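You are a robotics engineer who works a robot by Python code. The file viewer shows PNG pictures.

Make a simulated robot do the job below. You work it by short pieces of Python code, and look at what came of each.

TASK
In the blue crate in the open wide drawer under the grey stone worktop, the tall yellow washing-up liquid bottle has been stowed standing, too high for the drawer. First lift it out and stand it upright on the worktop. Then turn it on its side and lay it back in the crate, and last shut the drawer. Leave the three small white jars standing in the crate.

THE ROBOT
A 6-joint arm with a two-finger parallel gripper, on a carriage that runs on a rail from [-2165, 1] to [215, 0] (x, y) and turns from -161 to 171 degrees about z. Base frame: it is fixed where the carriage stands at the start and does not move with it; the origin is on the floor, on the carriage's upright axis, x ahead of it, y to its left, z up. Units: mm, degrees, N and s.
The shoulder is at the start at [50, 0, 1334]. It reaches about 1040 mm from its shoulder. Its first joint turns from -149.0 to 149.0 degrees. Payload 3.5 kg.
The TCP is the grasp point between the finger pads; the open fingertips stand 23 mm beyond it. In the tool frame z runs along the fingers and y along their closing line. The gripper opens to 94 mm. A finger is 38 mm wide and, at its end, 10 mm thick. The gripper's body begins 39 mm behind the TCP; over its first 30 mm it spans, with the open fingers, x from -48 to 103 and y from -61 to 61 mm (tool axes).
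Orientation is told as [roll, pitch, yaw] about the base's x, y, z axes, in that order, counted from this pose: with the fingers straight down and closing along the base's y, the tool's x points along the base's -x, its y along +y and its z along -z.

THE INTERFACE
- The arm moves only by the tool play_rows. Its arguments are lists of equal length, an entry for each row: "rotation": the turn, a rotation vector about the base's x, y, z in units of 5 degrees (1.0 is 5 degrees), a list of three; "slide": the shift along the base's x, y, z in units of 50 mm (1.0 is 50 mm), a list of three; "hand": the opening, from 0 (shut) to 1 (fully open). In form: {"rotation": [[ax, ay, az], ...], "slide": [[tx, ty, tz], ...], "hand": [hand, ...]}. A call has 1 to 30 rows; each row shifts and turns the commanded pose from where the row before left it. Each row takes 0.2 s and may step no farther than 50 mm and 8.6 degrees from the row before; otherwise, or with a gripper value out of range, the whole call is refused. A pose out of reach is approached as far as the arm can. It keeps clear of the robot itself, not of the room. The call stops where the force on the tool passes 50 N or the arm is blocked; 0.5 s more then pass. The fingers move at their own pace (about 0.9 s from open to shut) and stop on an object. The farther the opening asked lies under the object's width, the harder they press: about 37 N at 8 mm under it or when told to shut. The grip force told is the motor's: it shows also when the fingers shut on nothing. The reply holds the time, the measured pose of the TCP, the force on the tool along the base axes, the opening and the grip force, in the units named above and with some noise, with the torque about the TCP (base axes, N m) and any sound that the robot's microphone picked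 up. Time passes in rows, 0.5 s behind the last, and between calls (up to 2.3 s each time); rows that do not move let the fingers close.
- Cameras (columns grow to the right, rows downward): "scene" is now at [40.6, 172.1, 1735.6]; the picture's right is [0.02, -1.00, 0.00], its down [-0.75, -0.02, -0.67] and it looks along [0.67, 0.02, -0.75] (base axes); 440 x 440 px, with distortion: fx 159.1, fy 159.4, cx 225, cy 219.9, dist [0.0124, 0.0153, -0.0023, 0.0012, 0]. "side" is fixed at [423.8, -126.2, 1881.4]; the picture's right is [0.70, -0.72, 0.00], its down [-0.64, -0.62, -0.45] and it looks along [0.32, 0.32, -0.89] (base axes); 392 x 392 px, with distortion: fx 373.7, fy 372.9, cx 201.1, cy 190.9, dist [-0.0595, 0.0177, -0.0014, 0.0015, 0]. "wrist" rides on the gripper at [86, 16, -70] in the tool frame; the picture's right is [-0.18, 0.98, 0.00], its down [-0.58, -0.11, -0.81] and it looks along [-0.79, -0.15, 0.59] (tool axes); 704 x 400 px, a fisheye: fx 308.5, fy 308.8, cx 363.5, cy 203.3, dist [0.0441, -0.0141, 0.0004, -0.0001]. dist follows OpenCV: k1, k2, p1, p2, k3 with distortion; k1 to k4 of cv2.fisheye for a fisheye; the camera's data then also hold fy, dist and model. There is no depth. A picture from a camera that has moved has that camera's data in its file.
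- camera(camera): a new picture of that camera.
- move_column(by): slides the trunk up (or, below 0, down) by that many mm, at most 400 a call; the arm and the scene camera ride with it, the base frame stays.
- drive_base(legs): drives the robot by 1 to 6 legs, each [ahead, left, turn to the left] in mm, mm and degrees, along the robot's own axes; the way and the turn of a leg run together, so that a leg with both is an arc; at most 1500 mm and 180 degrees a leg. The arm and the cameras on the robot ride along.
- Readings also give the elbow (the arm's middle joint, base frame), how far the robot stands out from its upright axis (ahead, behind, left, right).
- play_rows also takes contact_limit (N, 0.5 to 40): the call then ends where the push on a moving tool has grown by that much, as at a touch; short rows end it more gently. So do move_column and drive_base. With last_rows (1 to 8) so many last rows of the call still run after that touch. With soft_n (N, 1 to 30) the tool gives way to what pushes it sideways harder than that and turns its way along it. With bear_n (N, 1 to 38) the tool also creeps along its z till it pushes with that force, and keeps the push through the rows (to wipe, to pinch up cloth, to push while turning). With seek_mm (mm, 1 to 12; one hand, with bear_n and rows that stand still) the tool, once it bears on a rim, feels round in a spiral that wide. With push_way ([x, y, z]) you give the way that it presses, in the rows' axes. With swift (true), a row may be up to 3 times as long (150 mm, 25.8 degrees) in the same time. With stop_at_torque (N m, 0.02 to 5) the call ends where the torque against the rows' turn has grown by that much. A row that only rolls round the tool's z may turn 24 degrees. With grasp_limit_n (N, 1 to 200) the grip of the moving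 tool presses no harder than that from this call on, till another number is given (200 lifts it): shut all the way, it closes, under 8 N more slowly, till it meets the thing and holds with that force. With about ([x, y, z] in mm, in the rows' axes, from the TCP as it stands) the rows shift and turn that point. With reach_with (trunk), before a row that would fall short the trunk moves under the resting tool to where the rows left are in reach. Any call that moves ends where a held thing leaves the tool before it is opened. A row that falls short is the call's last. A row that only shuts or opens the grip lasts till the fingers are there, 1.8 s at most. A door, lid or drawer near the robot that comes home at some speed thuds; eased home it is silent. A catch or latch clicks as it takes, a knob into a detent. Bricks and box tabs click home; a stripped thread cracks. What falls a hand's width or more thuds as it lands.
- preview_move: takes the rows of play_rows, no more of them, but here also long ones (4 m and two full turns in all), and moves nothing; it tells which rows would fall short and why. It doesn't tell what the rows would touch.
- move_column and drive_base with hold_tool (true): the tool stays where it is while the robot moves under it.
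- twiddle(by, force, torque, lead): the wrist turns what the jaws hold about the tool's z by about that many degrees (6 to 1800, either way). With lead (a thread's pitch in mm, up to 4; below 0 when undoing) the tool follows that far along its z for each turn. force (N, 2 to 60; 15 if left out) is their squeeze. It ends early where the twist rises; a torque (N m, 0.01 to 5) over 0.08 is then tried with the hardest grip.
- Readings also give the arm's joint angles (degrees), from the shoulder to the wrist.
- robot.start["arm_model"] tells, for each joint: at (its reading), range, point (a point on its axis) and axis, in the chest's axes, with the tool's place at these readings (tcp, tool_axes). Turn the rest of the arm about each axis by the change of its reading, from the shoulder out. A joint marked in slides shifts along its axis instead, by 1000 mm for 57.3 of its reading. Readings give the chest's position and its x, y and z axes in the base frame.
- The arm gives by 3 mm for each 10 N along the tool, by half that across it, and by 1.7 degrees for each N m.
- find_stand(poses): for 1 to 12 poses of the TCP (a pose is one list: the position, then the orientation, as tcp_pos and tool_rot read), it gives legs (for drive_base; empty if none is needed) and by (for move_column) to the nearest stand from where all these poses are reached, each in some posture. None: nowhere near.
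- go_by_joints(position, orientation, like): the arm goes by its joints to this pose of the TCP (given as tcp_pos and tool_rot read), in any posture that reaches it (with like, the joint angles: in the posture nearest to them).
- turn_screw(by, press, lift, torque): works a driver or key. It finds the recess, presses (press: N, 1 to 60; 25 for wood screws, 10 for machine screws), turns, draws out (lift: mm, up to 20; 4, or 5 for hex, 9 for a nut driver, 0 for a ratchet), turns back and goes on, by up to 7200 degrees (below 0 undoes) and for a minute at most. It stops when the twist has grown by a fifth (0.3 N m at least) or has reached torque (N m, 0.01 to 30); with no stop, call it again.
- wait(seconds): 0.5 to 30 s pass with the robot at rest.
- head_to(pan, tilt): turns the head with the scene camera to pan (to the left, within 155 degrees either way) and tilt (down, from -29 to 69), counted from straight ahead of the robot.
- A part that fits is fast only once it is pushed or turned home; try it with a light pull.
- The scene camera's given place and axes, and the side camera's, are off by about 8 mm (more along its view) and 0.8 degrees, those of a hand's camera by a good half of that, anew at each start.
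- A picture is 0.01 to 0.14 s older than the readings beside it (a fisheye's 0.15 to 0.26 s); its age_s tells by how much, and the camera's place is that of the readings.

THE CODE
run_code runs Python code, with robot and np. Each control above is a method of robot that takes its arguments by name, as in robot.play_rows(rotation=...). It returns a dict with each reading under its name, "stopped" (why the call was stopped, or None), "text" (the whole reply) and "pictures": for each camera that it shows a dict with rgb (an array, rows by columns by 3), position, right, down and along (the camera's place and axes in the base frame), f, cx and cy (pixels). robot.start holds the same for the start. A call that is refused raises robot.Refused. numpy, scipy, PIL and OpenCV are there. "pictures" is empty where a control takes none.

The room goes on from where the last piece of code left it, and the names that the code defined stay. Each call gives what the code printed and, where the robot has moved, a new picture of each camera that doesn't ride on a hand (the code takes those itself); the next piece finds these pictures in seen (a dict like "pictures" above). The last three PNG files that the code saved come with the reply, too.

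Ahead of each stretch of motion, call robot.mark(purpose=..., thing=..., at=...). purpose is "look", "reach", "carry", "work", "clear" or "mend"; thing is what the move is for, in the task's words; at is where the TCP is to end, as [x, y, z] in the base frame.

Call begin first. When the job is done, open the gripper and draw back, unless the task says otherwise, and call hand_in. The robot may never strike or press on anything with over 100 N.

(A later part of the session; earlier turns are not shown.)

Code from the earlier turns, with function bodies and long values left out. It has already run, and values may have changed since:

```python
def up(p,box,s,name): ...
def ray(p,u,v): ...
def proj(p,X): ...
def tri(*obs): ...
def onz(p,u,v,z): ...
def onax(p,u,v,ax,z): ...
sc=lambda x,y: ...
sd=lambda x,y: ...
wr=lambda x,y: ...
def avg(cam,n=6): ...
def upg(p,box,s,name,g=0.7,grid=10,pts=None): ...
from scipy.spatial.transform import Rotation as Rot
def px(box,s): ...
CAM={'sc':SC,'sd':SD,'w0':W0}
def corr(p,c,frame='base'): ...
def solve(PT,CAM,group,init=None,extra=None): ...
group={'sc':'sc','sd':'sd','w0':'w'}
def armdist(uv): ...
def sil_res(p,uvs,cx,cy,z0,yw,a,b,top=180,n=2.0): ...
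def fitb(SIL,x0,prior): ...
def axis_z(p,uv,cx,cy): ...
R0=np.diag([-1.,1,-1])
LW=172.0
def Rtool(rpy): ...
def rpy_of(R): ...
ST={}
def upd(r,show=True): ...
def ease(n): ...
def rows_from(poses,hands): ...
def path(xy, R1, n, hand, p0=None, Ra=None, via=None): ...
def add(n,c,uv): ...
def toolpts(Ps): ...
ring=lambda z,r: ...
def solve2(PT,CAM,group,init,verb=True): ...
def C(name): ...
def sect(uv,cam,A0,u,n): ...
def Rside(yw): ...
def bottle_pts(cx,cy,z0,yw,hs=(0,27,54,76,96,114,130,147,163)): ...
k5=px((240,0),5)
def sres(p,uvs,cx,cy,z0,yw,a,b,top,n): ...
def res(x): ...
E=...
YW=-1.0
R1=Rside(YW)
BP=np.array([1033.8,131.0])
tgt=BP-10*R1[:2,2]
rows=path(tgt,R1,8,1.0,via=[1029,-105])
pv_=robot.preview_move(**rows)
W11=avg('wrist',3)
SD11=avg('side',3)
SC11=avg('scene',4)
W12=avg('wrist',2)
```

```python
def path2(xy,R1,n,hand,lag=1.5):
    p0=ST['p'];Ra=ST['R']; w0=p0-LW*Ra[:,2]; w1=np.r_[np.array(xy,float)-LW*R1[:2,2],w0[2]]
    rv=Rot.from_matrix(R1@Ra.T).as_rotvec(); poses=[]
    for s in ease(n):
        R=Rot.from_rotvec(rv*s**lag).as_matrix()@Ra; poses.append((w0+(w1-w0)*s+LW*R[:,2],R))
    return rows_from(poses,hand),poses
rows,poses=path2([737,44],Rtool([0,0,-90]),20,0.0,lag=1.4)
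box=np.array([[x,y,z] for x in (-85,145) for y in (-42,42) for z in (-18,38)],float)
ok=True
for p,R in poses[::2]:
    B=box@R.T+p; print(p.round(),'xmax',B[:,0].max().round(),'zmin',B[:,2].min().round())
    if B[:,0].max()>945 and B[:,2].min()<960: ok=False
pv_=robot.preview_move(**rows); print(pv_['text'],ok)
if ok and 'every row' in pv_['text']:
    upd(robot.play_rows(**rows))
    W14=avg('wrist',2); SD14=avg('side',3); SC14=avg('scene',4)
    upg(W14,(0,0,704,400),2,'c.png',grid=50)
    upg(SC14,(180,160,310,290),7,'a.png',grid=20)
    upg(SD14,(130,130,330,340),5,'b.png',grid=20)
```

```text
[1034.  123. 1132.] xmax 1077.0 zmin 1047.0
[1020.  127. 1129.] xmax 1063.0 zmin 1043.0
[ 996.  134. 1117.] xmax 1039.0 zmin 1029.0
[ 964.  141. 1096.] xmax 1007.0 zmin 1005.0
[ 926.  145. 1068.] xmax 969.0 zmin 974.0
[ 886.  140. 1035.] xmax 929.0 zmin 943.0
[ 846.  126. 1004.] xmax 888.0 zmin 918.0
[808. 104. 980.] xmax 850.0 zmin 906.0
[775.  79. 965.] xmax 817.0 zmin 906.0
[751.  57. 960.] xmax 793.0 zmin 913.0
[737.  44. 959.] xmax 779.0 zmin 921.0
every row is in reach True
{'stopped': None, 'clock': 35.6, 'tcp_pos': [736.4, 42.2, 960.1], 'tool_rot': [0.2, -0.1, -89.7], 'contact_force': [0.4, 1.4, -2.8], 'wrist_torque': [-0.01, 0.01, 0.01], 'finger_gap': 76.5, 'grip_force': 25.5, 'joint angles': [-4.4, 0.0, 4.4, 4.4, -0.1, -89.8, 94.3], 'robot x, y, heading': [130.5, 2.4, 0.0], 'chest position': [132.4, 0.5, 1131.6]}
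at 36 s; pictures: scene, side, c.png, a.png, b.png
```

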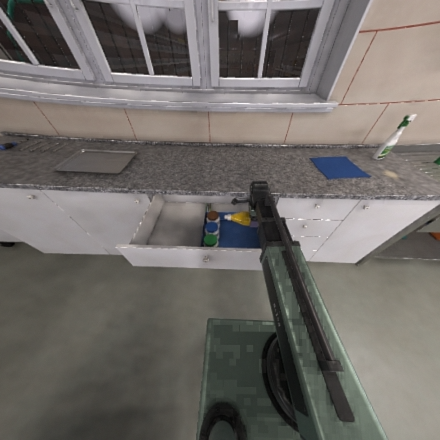

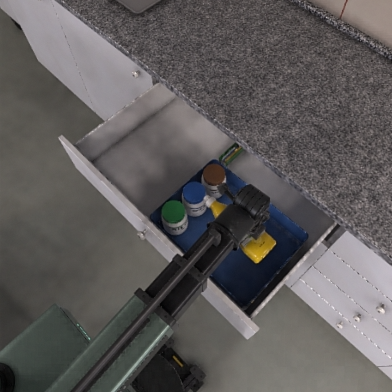

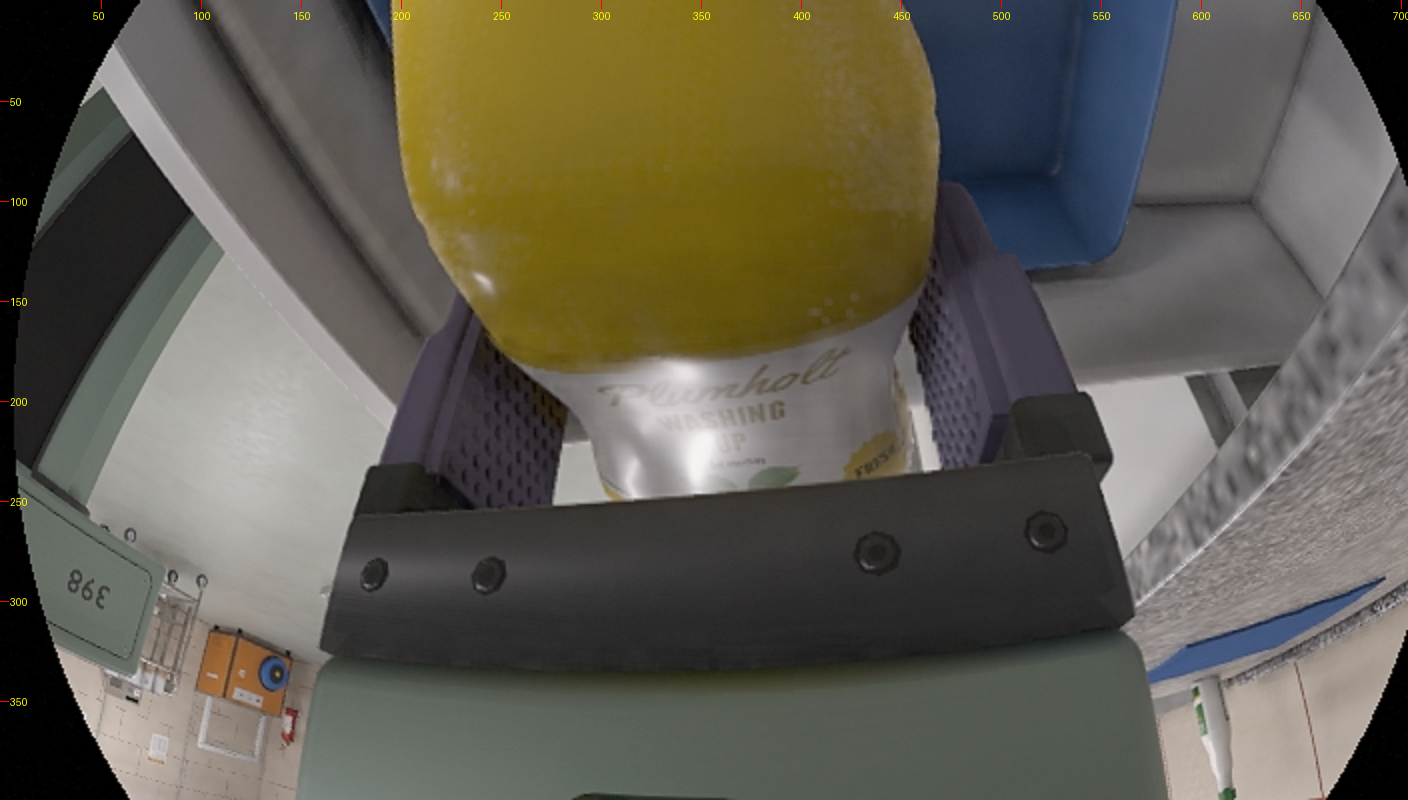

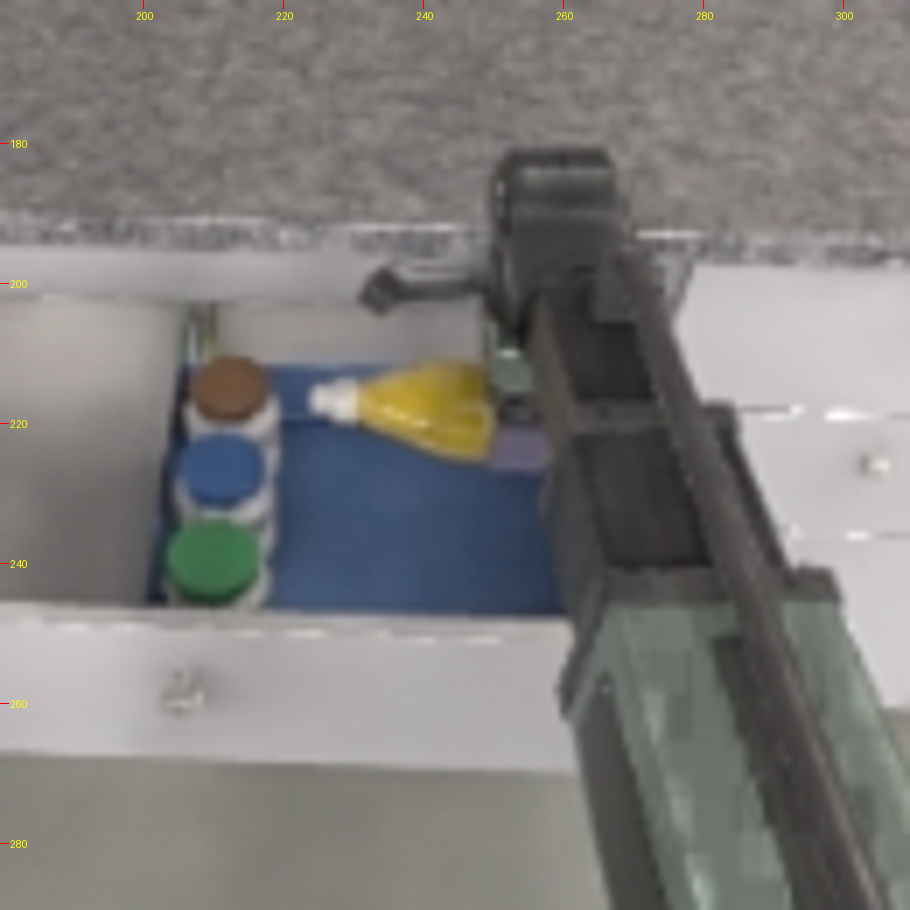

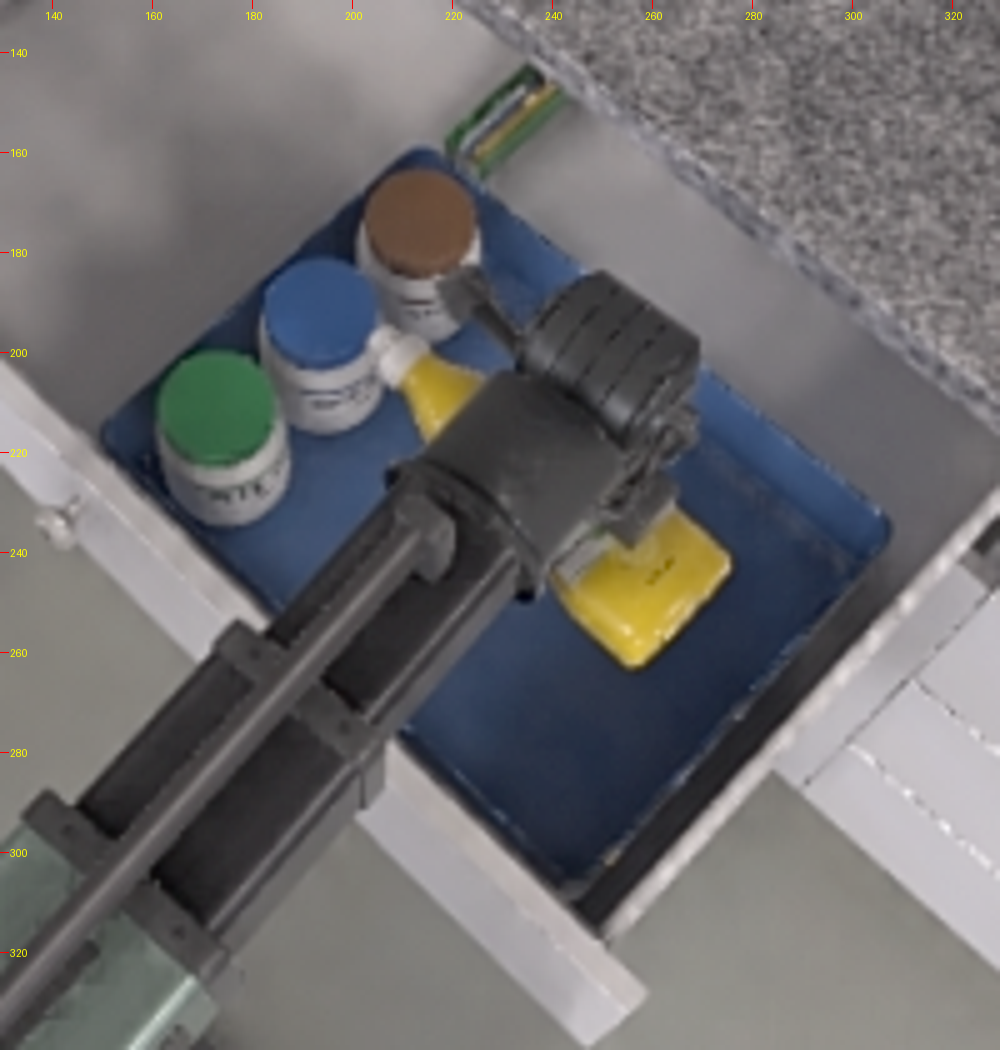

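```python
CAM['sc14']=SC14; group['sc14']='sc'
e5=px((130,130),5); e7=px((180,160),7)
print('tip',tri((C('sd'),*e5(372,342)),(C('sc14'),*e7(310,399))), onz(C('sd'),*e5(372,342),950))
print('base',onz(C('sd'),*e5(636,668),950),onz(C('sd'),*e5(732,565),950))
J=ST['r']['joint angles']; ang=np.radians(-J[0]); u=np.array([np.cos(ang),np.sin(ang),0]); n=np.array([-np.sin(ang),np.cos(ang),0]); A0=ST['p']+[0,0,172]
def boxpts(s,w,h): return [A0+u*s+n*a*w+np.array([0,0,b*h]) for a in (-1,1) for b in (-1,1)]
pts=boxpts(-115,29,29)+boxpts(-192,37,39)+boxpts(-207,37,39)+boxpts(-282,47,49)
upg(SD14,(135,205,250,335),10,'b.png',grid=10,g=0.45,pts=proj(C('sd'),pts))
upg(SC14,(240,175,310,275),11,'a.png',grid=10,g=0.45,pts=proj(C('sc14'),pts))
```

```text
tip (array([736.4, 186.9, 951.8]), [1.4, 1.4]) [736.2 186.1 950. ]
base [700.2 -38.4 950. ] [776.9 -37.7 950. ]
at 36 s; pictures: b.png, a.png
```

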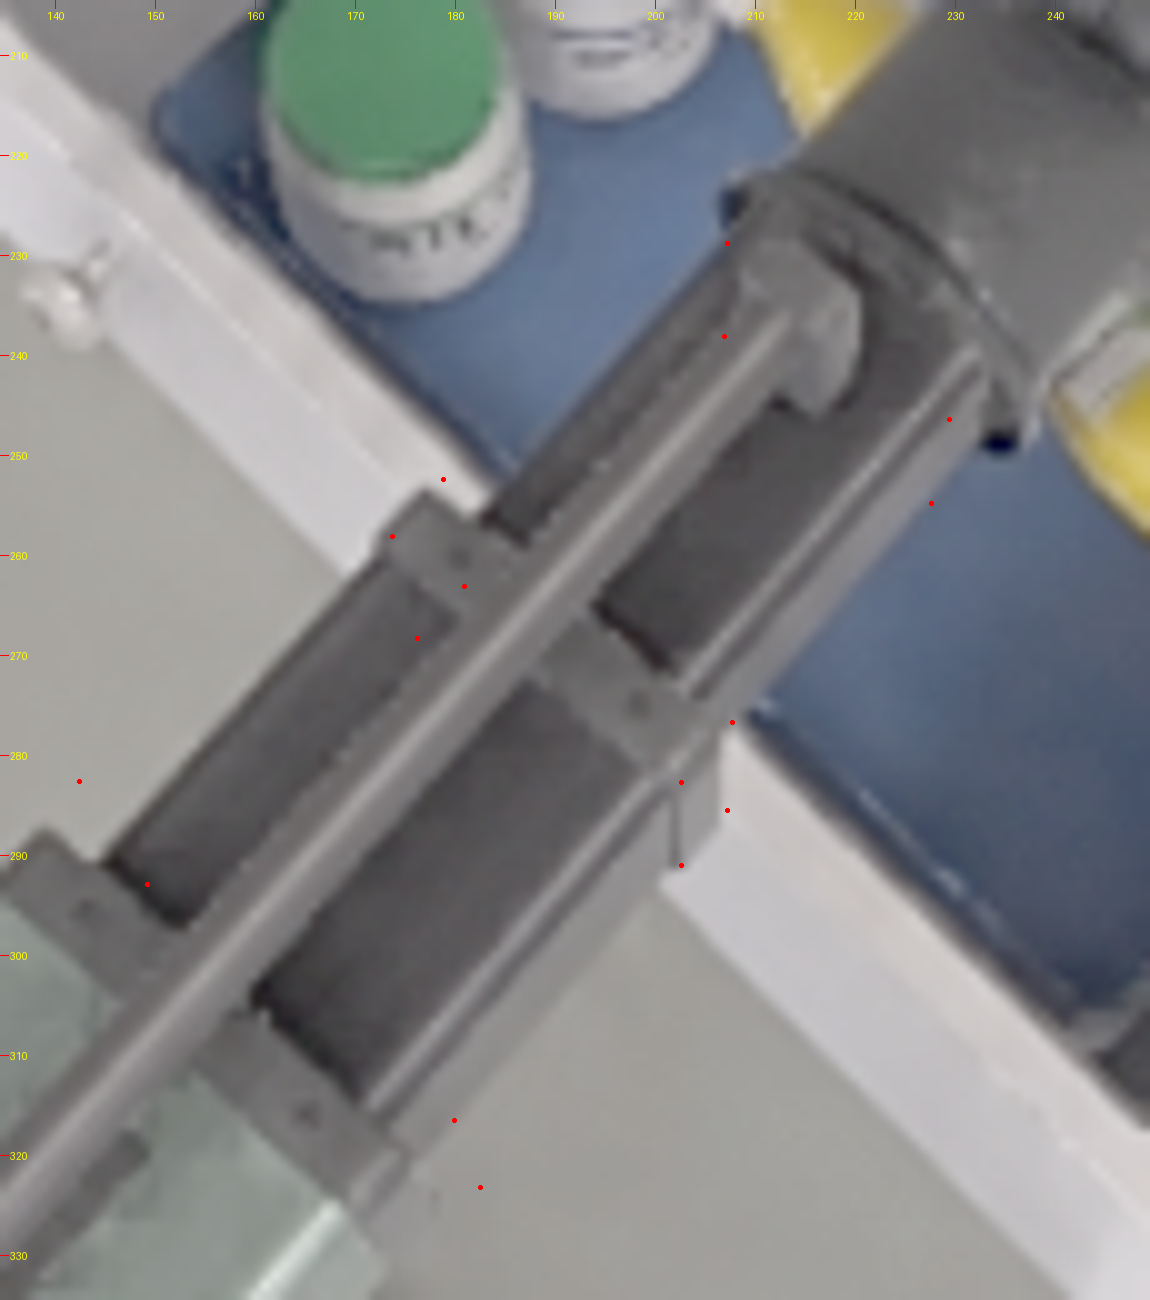

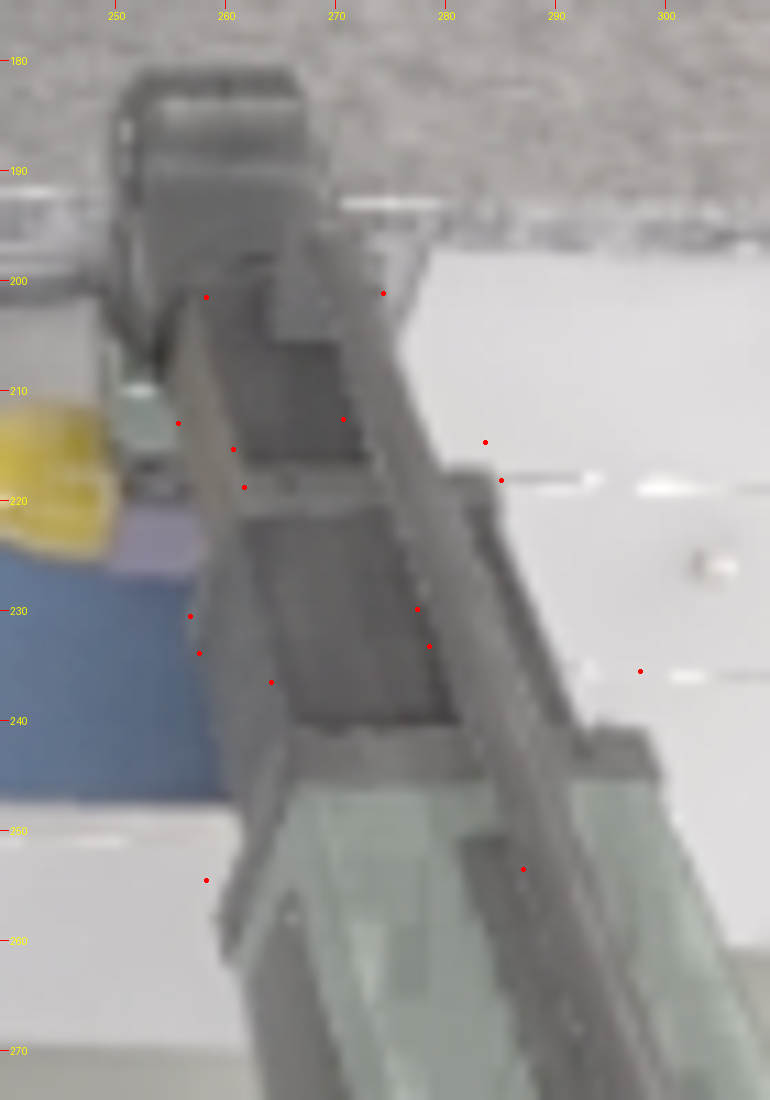

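```python
upd(robot.move_column(by=797-ST['p'][2]))
r=ST['r']
if r['stopped'] is None and abs(r['contact_force'][2]+3)<2.5:
    r=upd(robot.move_column(by=764-ST['p'][2],contact_limit=3)); print(r['text'])
W15=avg('wrist',2); SD15=avg('side',3); SC15=avg('scene',4)
upg(W15,(0,0,704,400),2,'c.png',grid=50)
upg(SC15,(180,150,310,280),7,'a.png',grid=20)
upg(SD15,(130,130,330,340),5,'b.png',grid=20)
```

```text
{'stopped': None, 'clock': 38.0, 'tcp_pos': [736.6, 43.5, 798.2], 'tool_rot': [0.2, -0.1, -89.7], 'contact_force': [-0.7, 1.0, -3.0], 'wrist_torque': [-0.06, 0.02, 0.02], 'finger_gap': 76.5, 'grip_force': 25.2, 'joint angles': [-4.4, 0.0, 4.4, 4.4, -0.1, -89.8, 94.3], 'robot x, y, heading': [130.5, 2.4, 0.0], 'chest position': [133.0, -0.3, 969.3]}
{'stopped': 'the force on the tool changed by as much as was asked; the commanded pose is now the measured one', 'clock': 40.2, 'tcp_pos': [735.7, 42.7, 771.7], 'tool_rot': [0.2, -0.1, -89.7], 'contact_force': [0.0, -0.3, -3.7], 'wrist_torque': [0.0, 0.02, 0.0], 'finger_gap': 76.5, 'grip_force': 23.9, 'joint angles': [-4.5, 0.0, 4.4, 4.4, -0.1, -89.8, 94.3], 'robot x, y, heading': [130.5, 2.4, 0.0], 'chest position': [133.5, -1.0, 943.1]}
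clock: 40.2
tcp_pos: [735.7, 42.7, 771.7]
tool_rot: [0.2, -0.1, -89.7]
contact_force: [0.0, -0.3, -3.7]
wrist_torque: [0.0, 0.02, 0.0]
finger_gap: 76.5
grip_force: 23.9
joint angles: [-4.5, 0.0, 4.4, 4.4, -0.1, -89.8, 94.3]
elbow: [635.6, 33.6, 946.0]
trunk travel left (down, up): [-469.0, 501.0]
robot x, y, heading: [130.5, 2.4, 0.0]
stands out: [656.0, 2508.0, 233.0, 219.0]
chest position: [133.5, -1.0, 943.1]
chest axes: [[1.0, 0.0001, -0.0002], [-0.0001, 1.0, 0.0], [0.0002, 0.0, 1.0]]
head pan, tilt: [1.4, 48.2]
stopped: the force on the tool changed by as much as was asked; the commanded pose is now the measured one
at 40 s; pictures: scene, side, c.png, a.png, b.png
```

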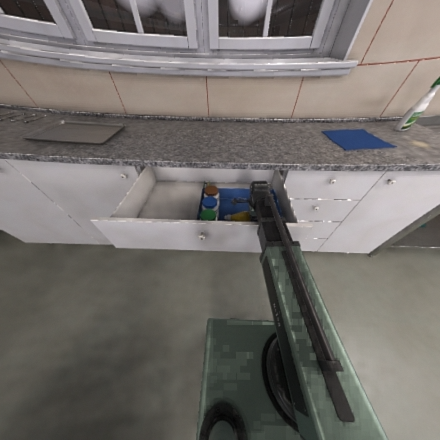

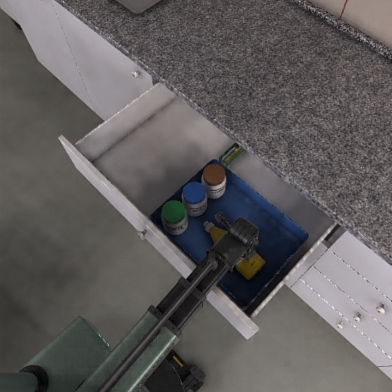

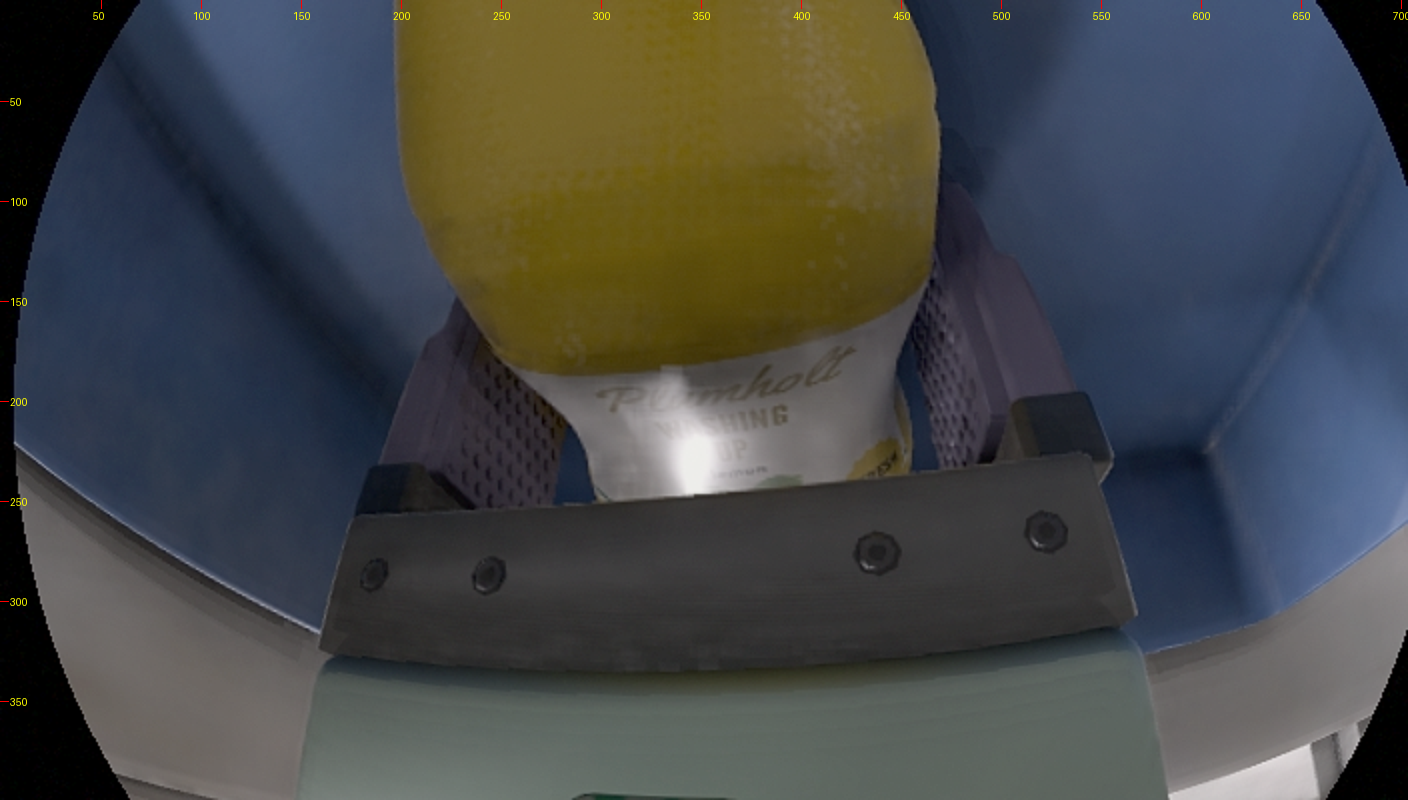

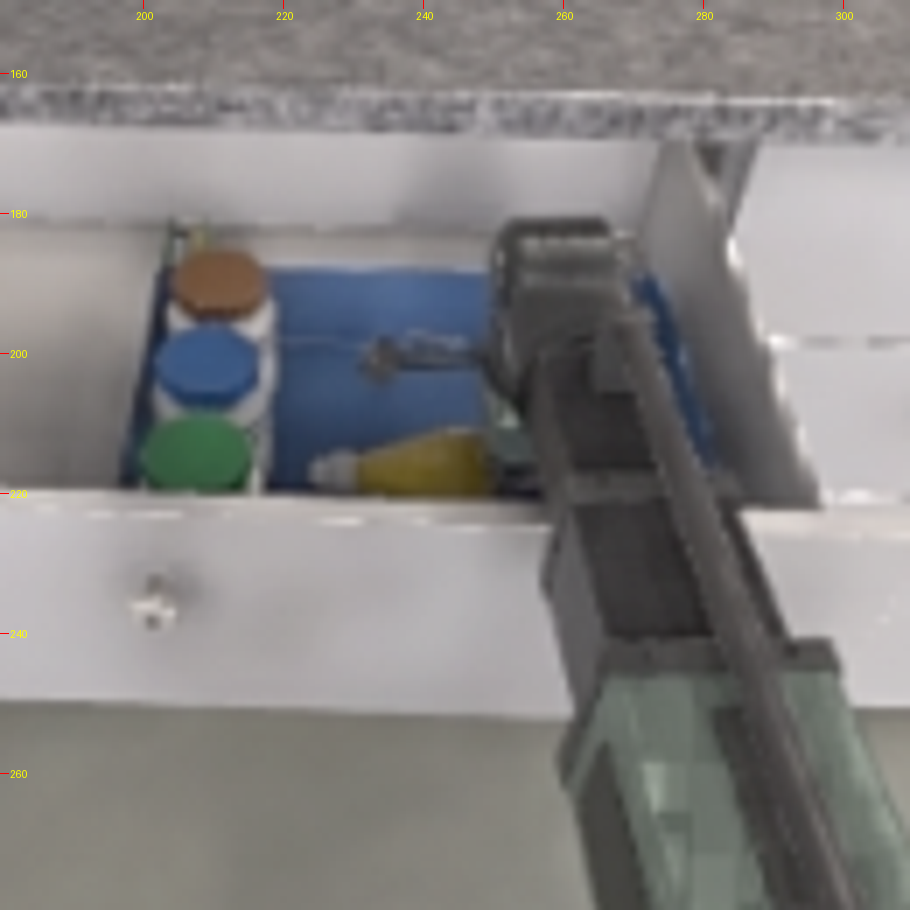

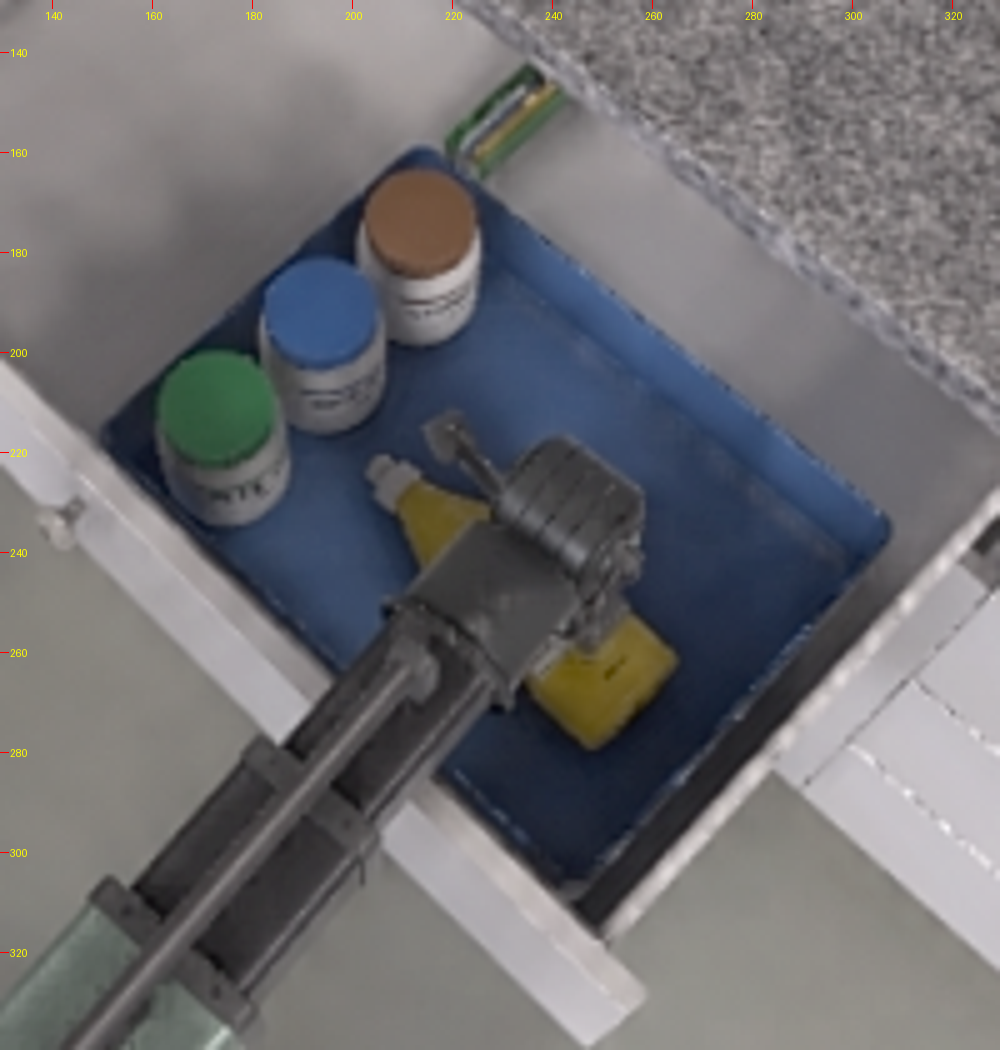

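```python
def FK(j1,r,j4,j5,j6,z,sh=np.array([182.3,0.5])):
    Rz=lambda a:Rot.from_euler('z',a,degrees=True).as_matrix(); Rx=lambda a:Rot.from_euler('x',a,degrees=True).as_matrix(); Ry=lambda a:Rot.from_euler('y',a,degrees=True).as_matrix()
    R=Rz(-j1)@Rx(j4)@Ry(-(j5+90))@Rz(-j6)@R0
    w=np.r_[sh+r*np.array([np.cos(np.radians(-j1)),np.sin(np.radians(-j1))]),z]
    return w+LW*R[:,2],R
J=ST['r']['joint angles']; print(FK(J[0],400+2*J[2]/57.3*1000,*J[4:],ST['p'][2]+172)[0],ST['p'])
def grid(xs,ys,zs,n=5): return np.array(np.meshgrid(np.linspace(*xs,n),np.linspace(*ys,n),np.linspace(*zs,n))).reshape(3,-1).T
GP=np.r_[grid((-19,19),(-61,61),(-39,23)),grid((-48,48),(-61,61),(-110,-39)),grid((40,106),(-6,38),(-95,-45)),grid((-45,45),(-45,45),(-215,-110))]
OB=dict(front=([578,-147,711],[593,686,900]),knob=([540,253,820],[578,289,855]),right=([593,-122,720],[1000,-108,861]),top=([955,-900,903],[1400,1500,940]),jars=([640,222,735],[893,296,844]),bottle=([693,-42,735],[780,190,792]),crR=([620,-84,735],[917,-78,815]),crF=([910,-84,735],[917,312,815]),crN=([618,-84,735],[626,312,815]))
def clear(poses):
    out={}
    for k,(lo,hi) in OB.items():
        out[k]=round(min(np.linalg.norm(np.maximum(0,np.maximum(lo-(GP@R.T+p),(GP@R.T+p)-hi)),axis=1).min() for p,R in poses))
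    return out
def jpath(z,n=18,lead=0.8):
    w1=np.array([578-18-195,368.])-[182.3,0.5]; j1=-np.degrees(np.arctan2(w1[1],w1[0])); r1=np.linalg.norm(w1)
    a=np.array([J[0],400+2*J[2]/57.3*1000,*J[4:]]); b=np.array([j1,r1,-90,j1,90])
    return [FK(*(a+(b-a)*np.array([s,s**1.5,1-(1-s)**lead,s,s])),z) for s in ease(n)]
for z in (1050,1070,1090):
    for lead in (1.0,1.5,2.0):
        ps=jpath(z,40,lead); print(z,lead,clear(ps))
print(ps[-1])
```

```text
[734.79326048  43.6810397  771.70130985] [735.7  42.7 771.7]
1050 1.0 {'front': 0, 'knob': 48, 'right': 118, 'top': 157, 'jars': 42, 'bottle': 61, 'crR': 110, 'crF': 120, 'crN': 60}
1050 1.5 {'front': 17, 'knob': 65, 'right': 118, 'top': 150, 'jars': 42, 'bottle': 61, 'crR': 110, 'crF': 119, 'crN': 62}
1050 2.0 {'front': 29, 'knob': 76, 'right': 118, 'top': 144, 'jars': 49, 'bottle': 61, 'crR': 107, 'crF': 119, 'crN': 62}
1070 1.0 {'front': 15, 'knob': 65, 'right': 128, 'top': 156, 'jars': 62, 'bottle': 81, 'crR': 119, 'crF': 128, 'crN': 74}
1070 1.5 {'front': 36, 'knob': 83, 'right': 128, 'top': 150, 'jars': 62, 'bottle': 81, 'crR': 119, 'crF': 128, 'crN': 76}
1070 2.0 {'front': 48, 'knob': 96, 'right': 128, 'top': 144, 'jars': 68, 'bottle': 81, 'crR': 117, 'crF': 128, 'crN': 76}
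1090 1.0 {'front': 34, 'knob': 83, 'right': 137, 'top': 155, 'jars': 82, 'bottle': 101, 'crR': 130, 'crF': 139, 'crN': 90}
1090 1.5 {'front': 55, 'knob': 102, 'right': 137, 'top': 150, 'jars': 82, 'bottle': 101, 'crR': 130, 'crF': 139, 'crN': 92}
1090 2.0 {'front': 68, 'knob': 115, 'right': 133, 'top': 145, 'jars': 87, 'bottle': 101, 'crR': 129, 'crF': 138, 'crN': 92}
(array([ 537.,  368., 1090.]), array([[-0.,  0.,  1.],
       [-0.,  1., -0.],
       [-1., -0., -0.]]))
at 40 s; pictures: none, as the robot has not moved
```

```python
robot.mark(purpose='clear',thing='yellow washing-up liquid bottle',at=[736,43,903])
upd(robot.play_rows(rotation=[[0,0,0]],slide=[[0,0,0]],hand=[1.0]))
upd(robot.move_column(by=903-ST['p'][2]))
W16=avg('wrist',2); SD16=avg('side',3)
upg(W16,(0,0,704,400),2,'c.png',grid=50)
upg(SD16,(130,130,330,340),5,'b.png',grid=20)
J=ST['r']['joint angles']
ps=jpath(ST['p'][2]+172,20,1.5); ps[0]=(ST['p'],ST['R'])
rows=rows_from(ps,list(np.clip(1-(np.arange(20)-3)/10,0,1)))
print(robot.preview_move(**rows)['text'],clear(ps))
```

```text
{'stopped': None, 'clock': 40.9, 'tcp_pos': [736.2, 41.7, 771.2], 'tool_rot': [0.2, -0.1, -89.7], 'contact_force': [0.2, 0.1, -1.0], 'wrist_torque': [0.01, -0.01, 0.01], 'finger_gap': 94.2, 'grip_force': 0.2, 'joint angles': [-4.5, 0.0, 4.4, 4.4, -0.1, -89.8, 94.3], 'robot x, y, heading': [130.5, 2.4, 0.0], 'chest position': [132.7, 0.3, 944.1]}
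{'stopped': None, 'clock': 42.7, 'tcp_pos': [737.2, 43.0, 904.2], 'tool_rot': [0.2, -0.1, -89.7], 'contact_force': [-0.2, 0.3, 0.4], 'wrist_torque': [0.03, -0.01, -0.01], 'finger_gap': 94.2, 'grip_force': 0.1, 'joint angles': [-4.5, 0.0, 4.4, 4.4, -0.1, -89.8, 94.3], 'robot x, y, heading': [130.5, 2.4, 0.0], 'chest position': [132.8, 0.3, 1075.8]}
Traceback (most recent call last):
  File "code32", line 10, in <module>
    rows=rows_from(ps,list(np.clip(1-(np.arange(20)-3)/10,0,1)))
  File "code9", line 18, in rows_from
    assert max(np.linalg.norm(rot,axis=1))*5<=8.6 and max(np.linalg.norm(sl,axis=1))<=1,(max(np.linalg.norm(rot,axis=1))*5,max(np.linalg.norm(sl,axis=1))*50)
           ^^^^^^^^^^^^^^^^^^^^^^^^^^^^^^^^^^^^^^^^^^^^^^^^^^^^^^^^^^^^^^^^^^^^^^^^^^^^
AssertionError: (9.033151184192395, 36.07708345947019)
at 43 s; pictures: scene, side, c.png, b.png
```

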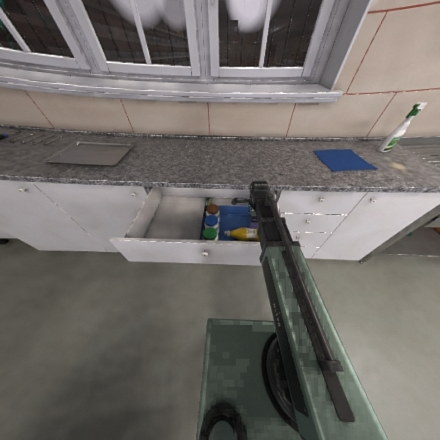

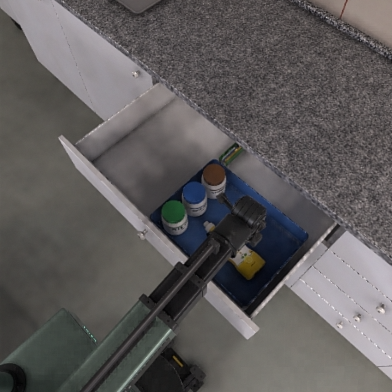

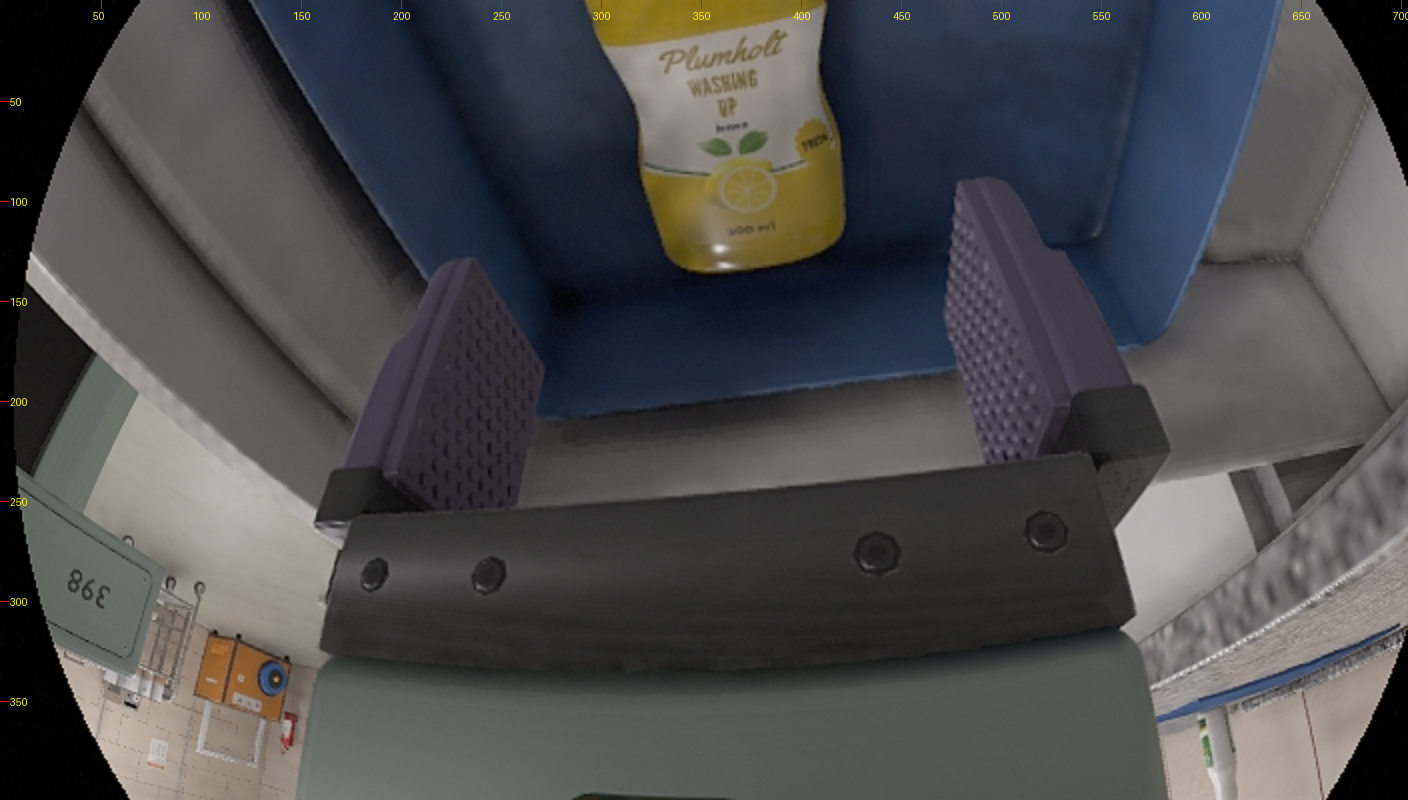

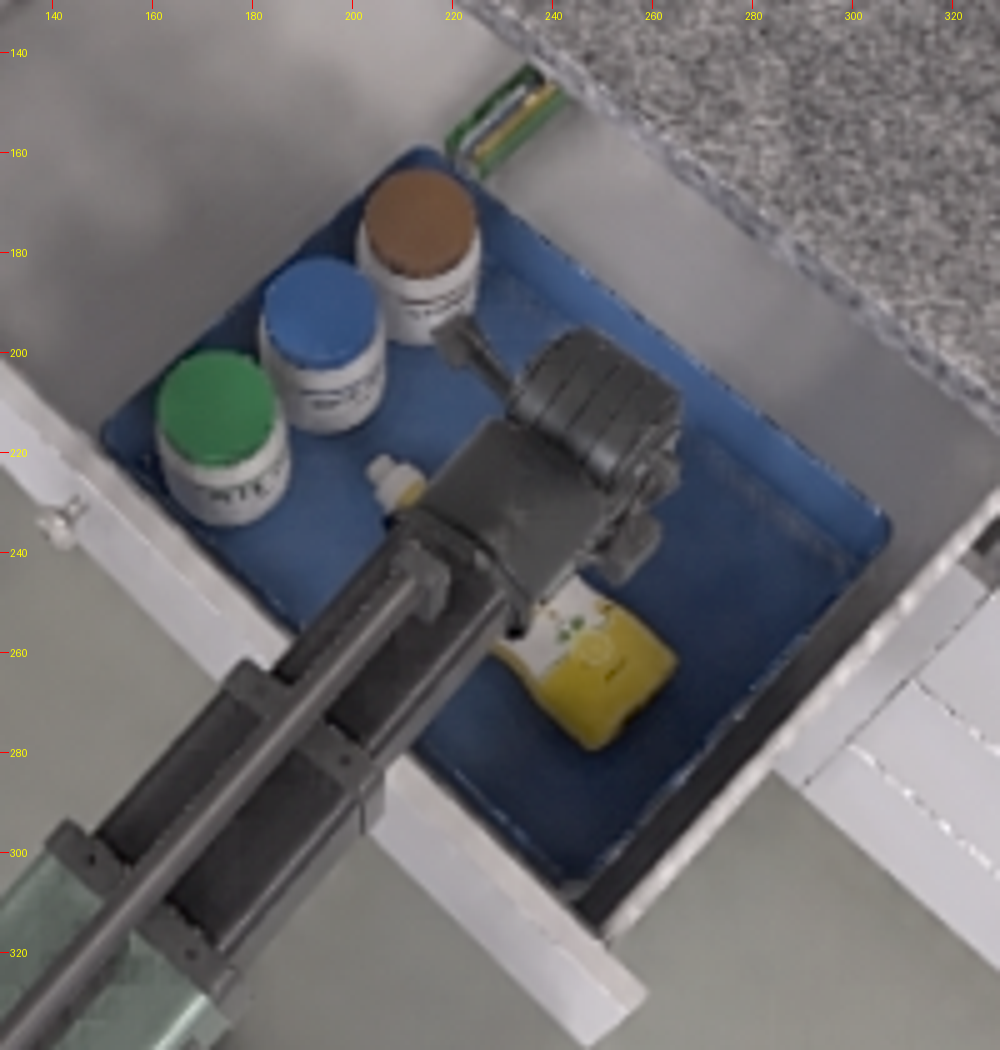

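```python
N=22
ps=jpath(ST['p'][2]+172,N,1.5); ps[0]=(ST['p'],ST['R'])
rows=rows_from(ps,list(np.clip(1-(np.arange(N)-3)/10,0,1)))
t=robot.preview_move(**rows)['text']; cl=clear(ps); print(t,cl)
if 'every row' in t and min(cl.values())>25:
    robot.mark(purpose='reach',thing='drawer',at=[537,368,845])
    upd(robot.play_rows(**rows))
    W17=avg('wrist',2); SD17=avg('side',3); SC17=avg('scene',3)
    upg(W17,(0,0,704,400),2,'c.png',grid=50)
    upg(SD17,(0,80,330,360),4,'b.png',grid=20)
```

```text
every row is in reach {'front': 42, 'knob': 89, 'right': 132, 'top': 150, 'jars': 68, 'bottle': 87, 'crR': 121, 'crF': 130, 'crN': 81}
{'stopped': None, 'clock': 47.5, 'tcp_pos': [534.8, 368.0, 1075.1], 'tool_rot': [-169.9, -89.9, 169.8], 'contact_force': [-0.6, 0.1, -0.5], 'wrist_torque': [0.0, 0.0, 0.01], 'finger_gap': 0.0, 'grip_force': 21.5, 'joint angles': [-63.8, 0.0, 0.3, 0.3, -90.1, -63.8, 90.0], 'robot x, y, heading': [130.5, 2.4, 0.0], 'chest position': [132.0, -1.6, 1075.3]}
at 48 s; pictures: scene, side, c.png, b.png
```

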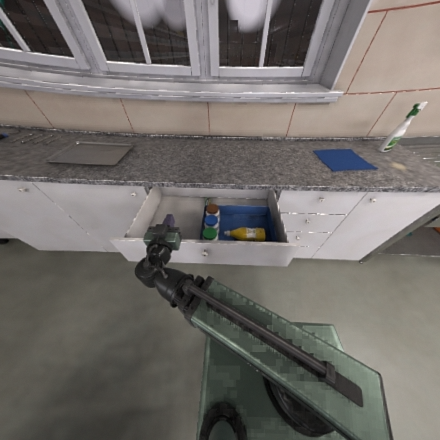

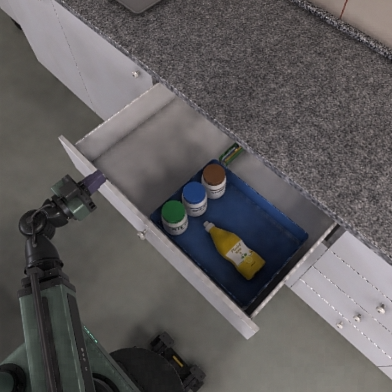

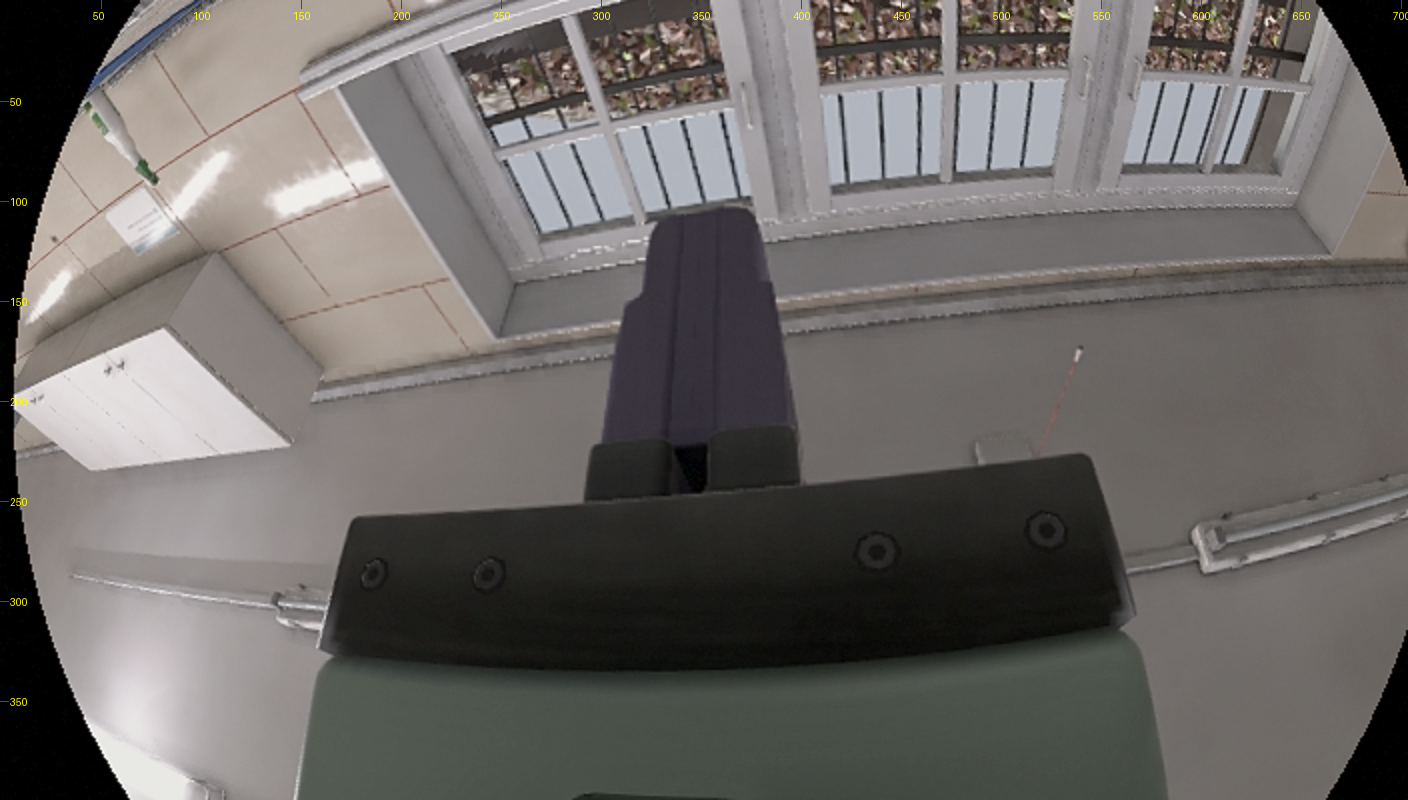

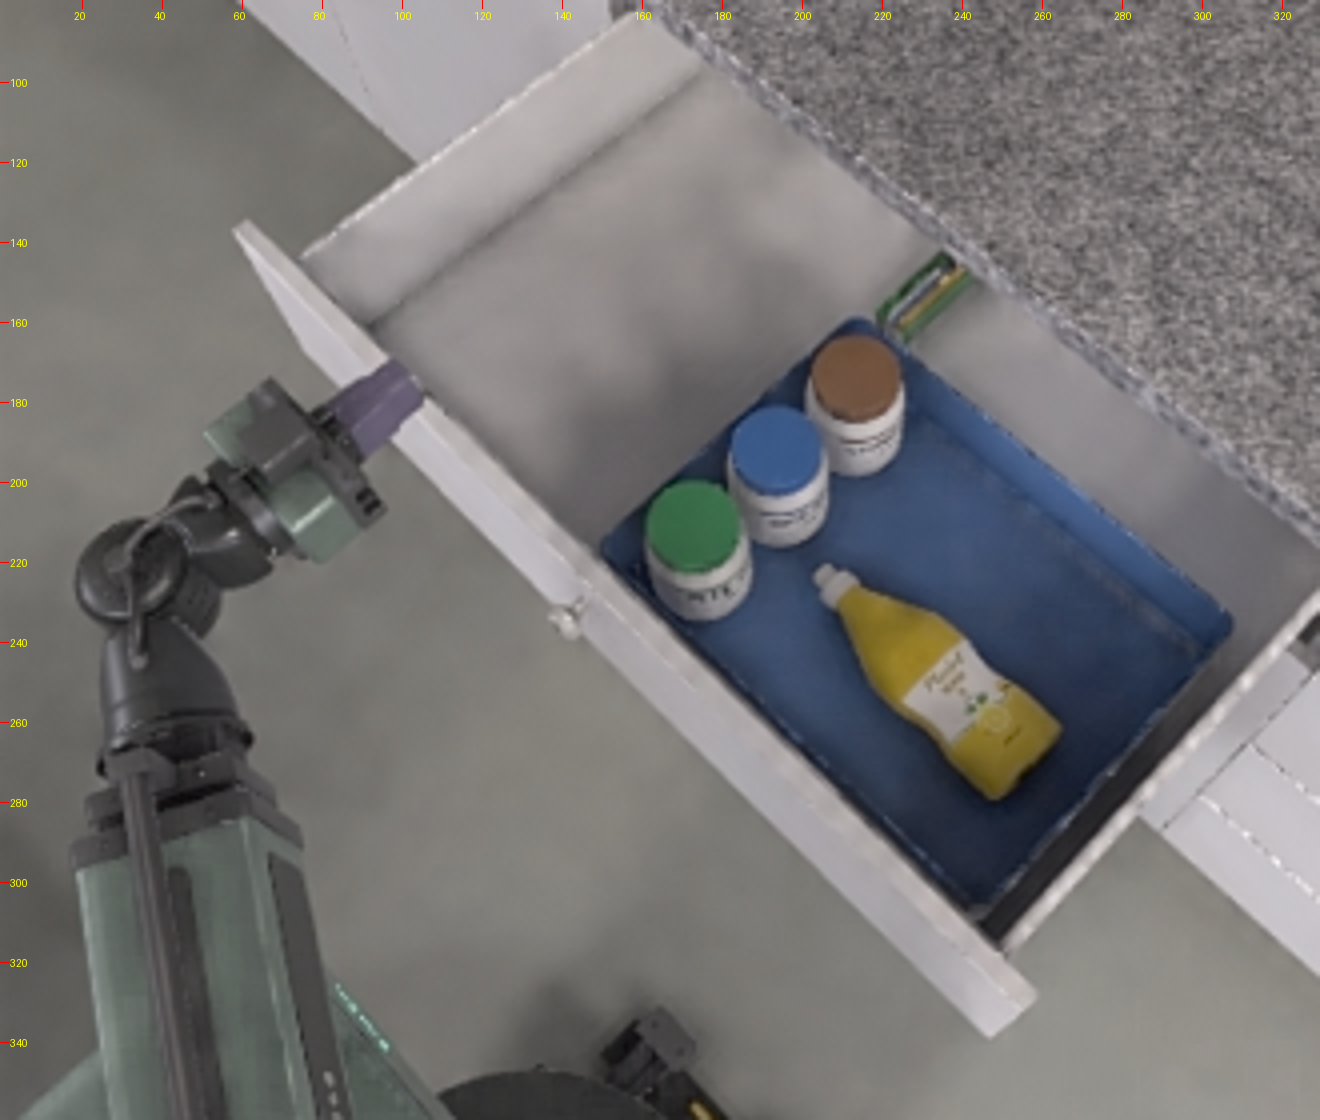

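```python
upd(robot.move_column(by=845-ST['p'][2]))
steps=np.array([6,6,6,6,7,10,14,18,22,25,26,26,26,26,26,26,25,23,20,17,14,11,8,5,3.])
steps[5:]*=(931-ST['p'][0]-steps[:5].sum())/steps[5:].sum()
rows=dict(rotation=[[0,0,0]]*len(steps),slide=[[s/50,0,0] for s in steps],hand=[0.0]*len(steps))
t=robot.preview_move(**rows)['text']; print(t)
if 'every row' in t and ST['r']['stopped'] is None:
    robot.mark(purpose='work',thing='drawer',at=[955,368,845])
    r=upd(robot.play_rows(**rows)); print(r['text'])
    W18=avg('wrist',2); SD18=avg('side',3); SC18=avg('scene',3)
    upg(W18,(0,0,704,400),2,'c.png',grid=50)
    upg(SD18,(60,40,392,360),4,'b.png',grid=20)
```

```text
{'stopped': None, 'clock': 50.6, 'tcp_pos': [535.2, 368.7, 846.1], 'tool_rot': [0.0, -89.8, 0.0], 'contact_force': [0.4, 0.4, 0.0], 'wrist_torque': [-0.02, 0.0, -0.01], 'finger_gap': 0.0, 'grip_force': 21.2, 'joint angles': [-63.9, 0.0, 0.3, 0.3, -89.8, -63.9, 89.9], 'robot x, y, heading': [130.5, 2.4, 0.0], 'chest position': [133.5, 0.3, 847.1]}
every row is in reach
{'stopped': None, 'clock': 55.9, 'tcp_pos': [931.1, 366.7, 845.7], 'tool_rot': [-99.2, -90.0, 99.2], 'contact_force': [-4.1, -1.4, 1.6], 'wrist_torque': [0.02, 0.01, 0.01], 'finger_gap': 0.0, 'grip_force': 21.3, 'joint angles': [-32.6, 0.0, 8.1, 8.1, -90.0, -32.6, 90.0], 'robot x, y, heading': [130.5, 2.4, 0.0], 'chest position': [133.5, 0.1, 845.7]}
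clock: 55.9
tcp_pos: [931.1, 366.7, 845.7]
tool_rot: [-99.2, -90.0, 99.2]
contact_force: [-4.1, -1.4, 1.6]
wrist_torque: [0.02, 0.01, 0.01]
finger_gap: 0.0
grip_force: 21.3
joint angles: [-32.6, 0.0, 8.1, 8.1, -90.0, -32.6, 90.0]
elbow: [676.1, 315.4, 844.0]
joints allow a turn about the tool's z of: [80.0, -260.0]
trunk travel left (down, up): [-370.0, 600.0]
robot x, y, heading: [130.5, 2.4, 0.0]
stands out: [821.0, 2508.0, 416.0, 219.0]
chest position: [133.5, 0.1, 845.7]
chest axes: [[1.0, 0.0001, 0.0003], [-0.0001, 1.0, 0.0001], [-0.0003, -0.0001, 1.0]]
head pan, tilt: [1.4, 48.2]
at 56 s; pictures: scene, side, c.png, b.png
```

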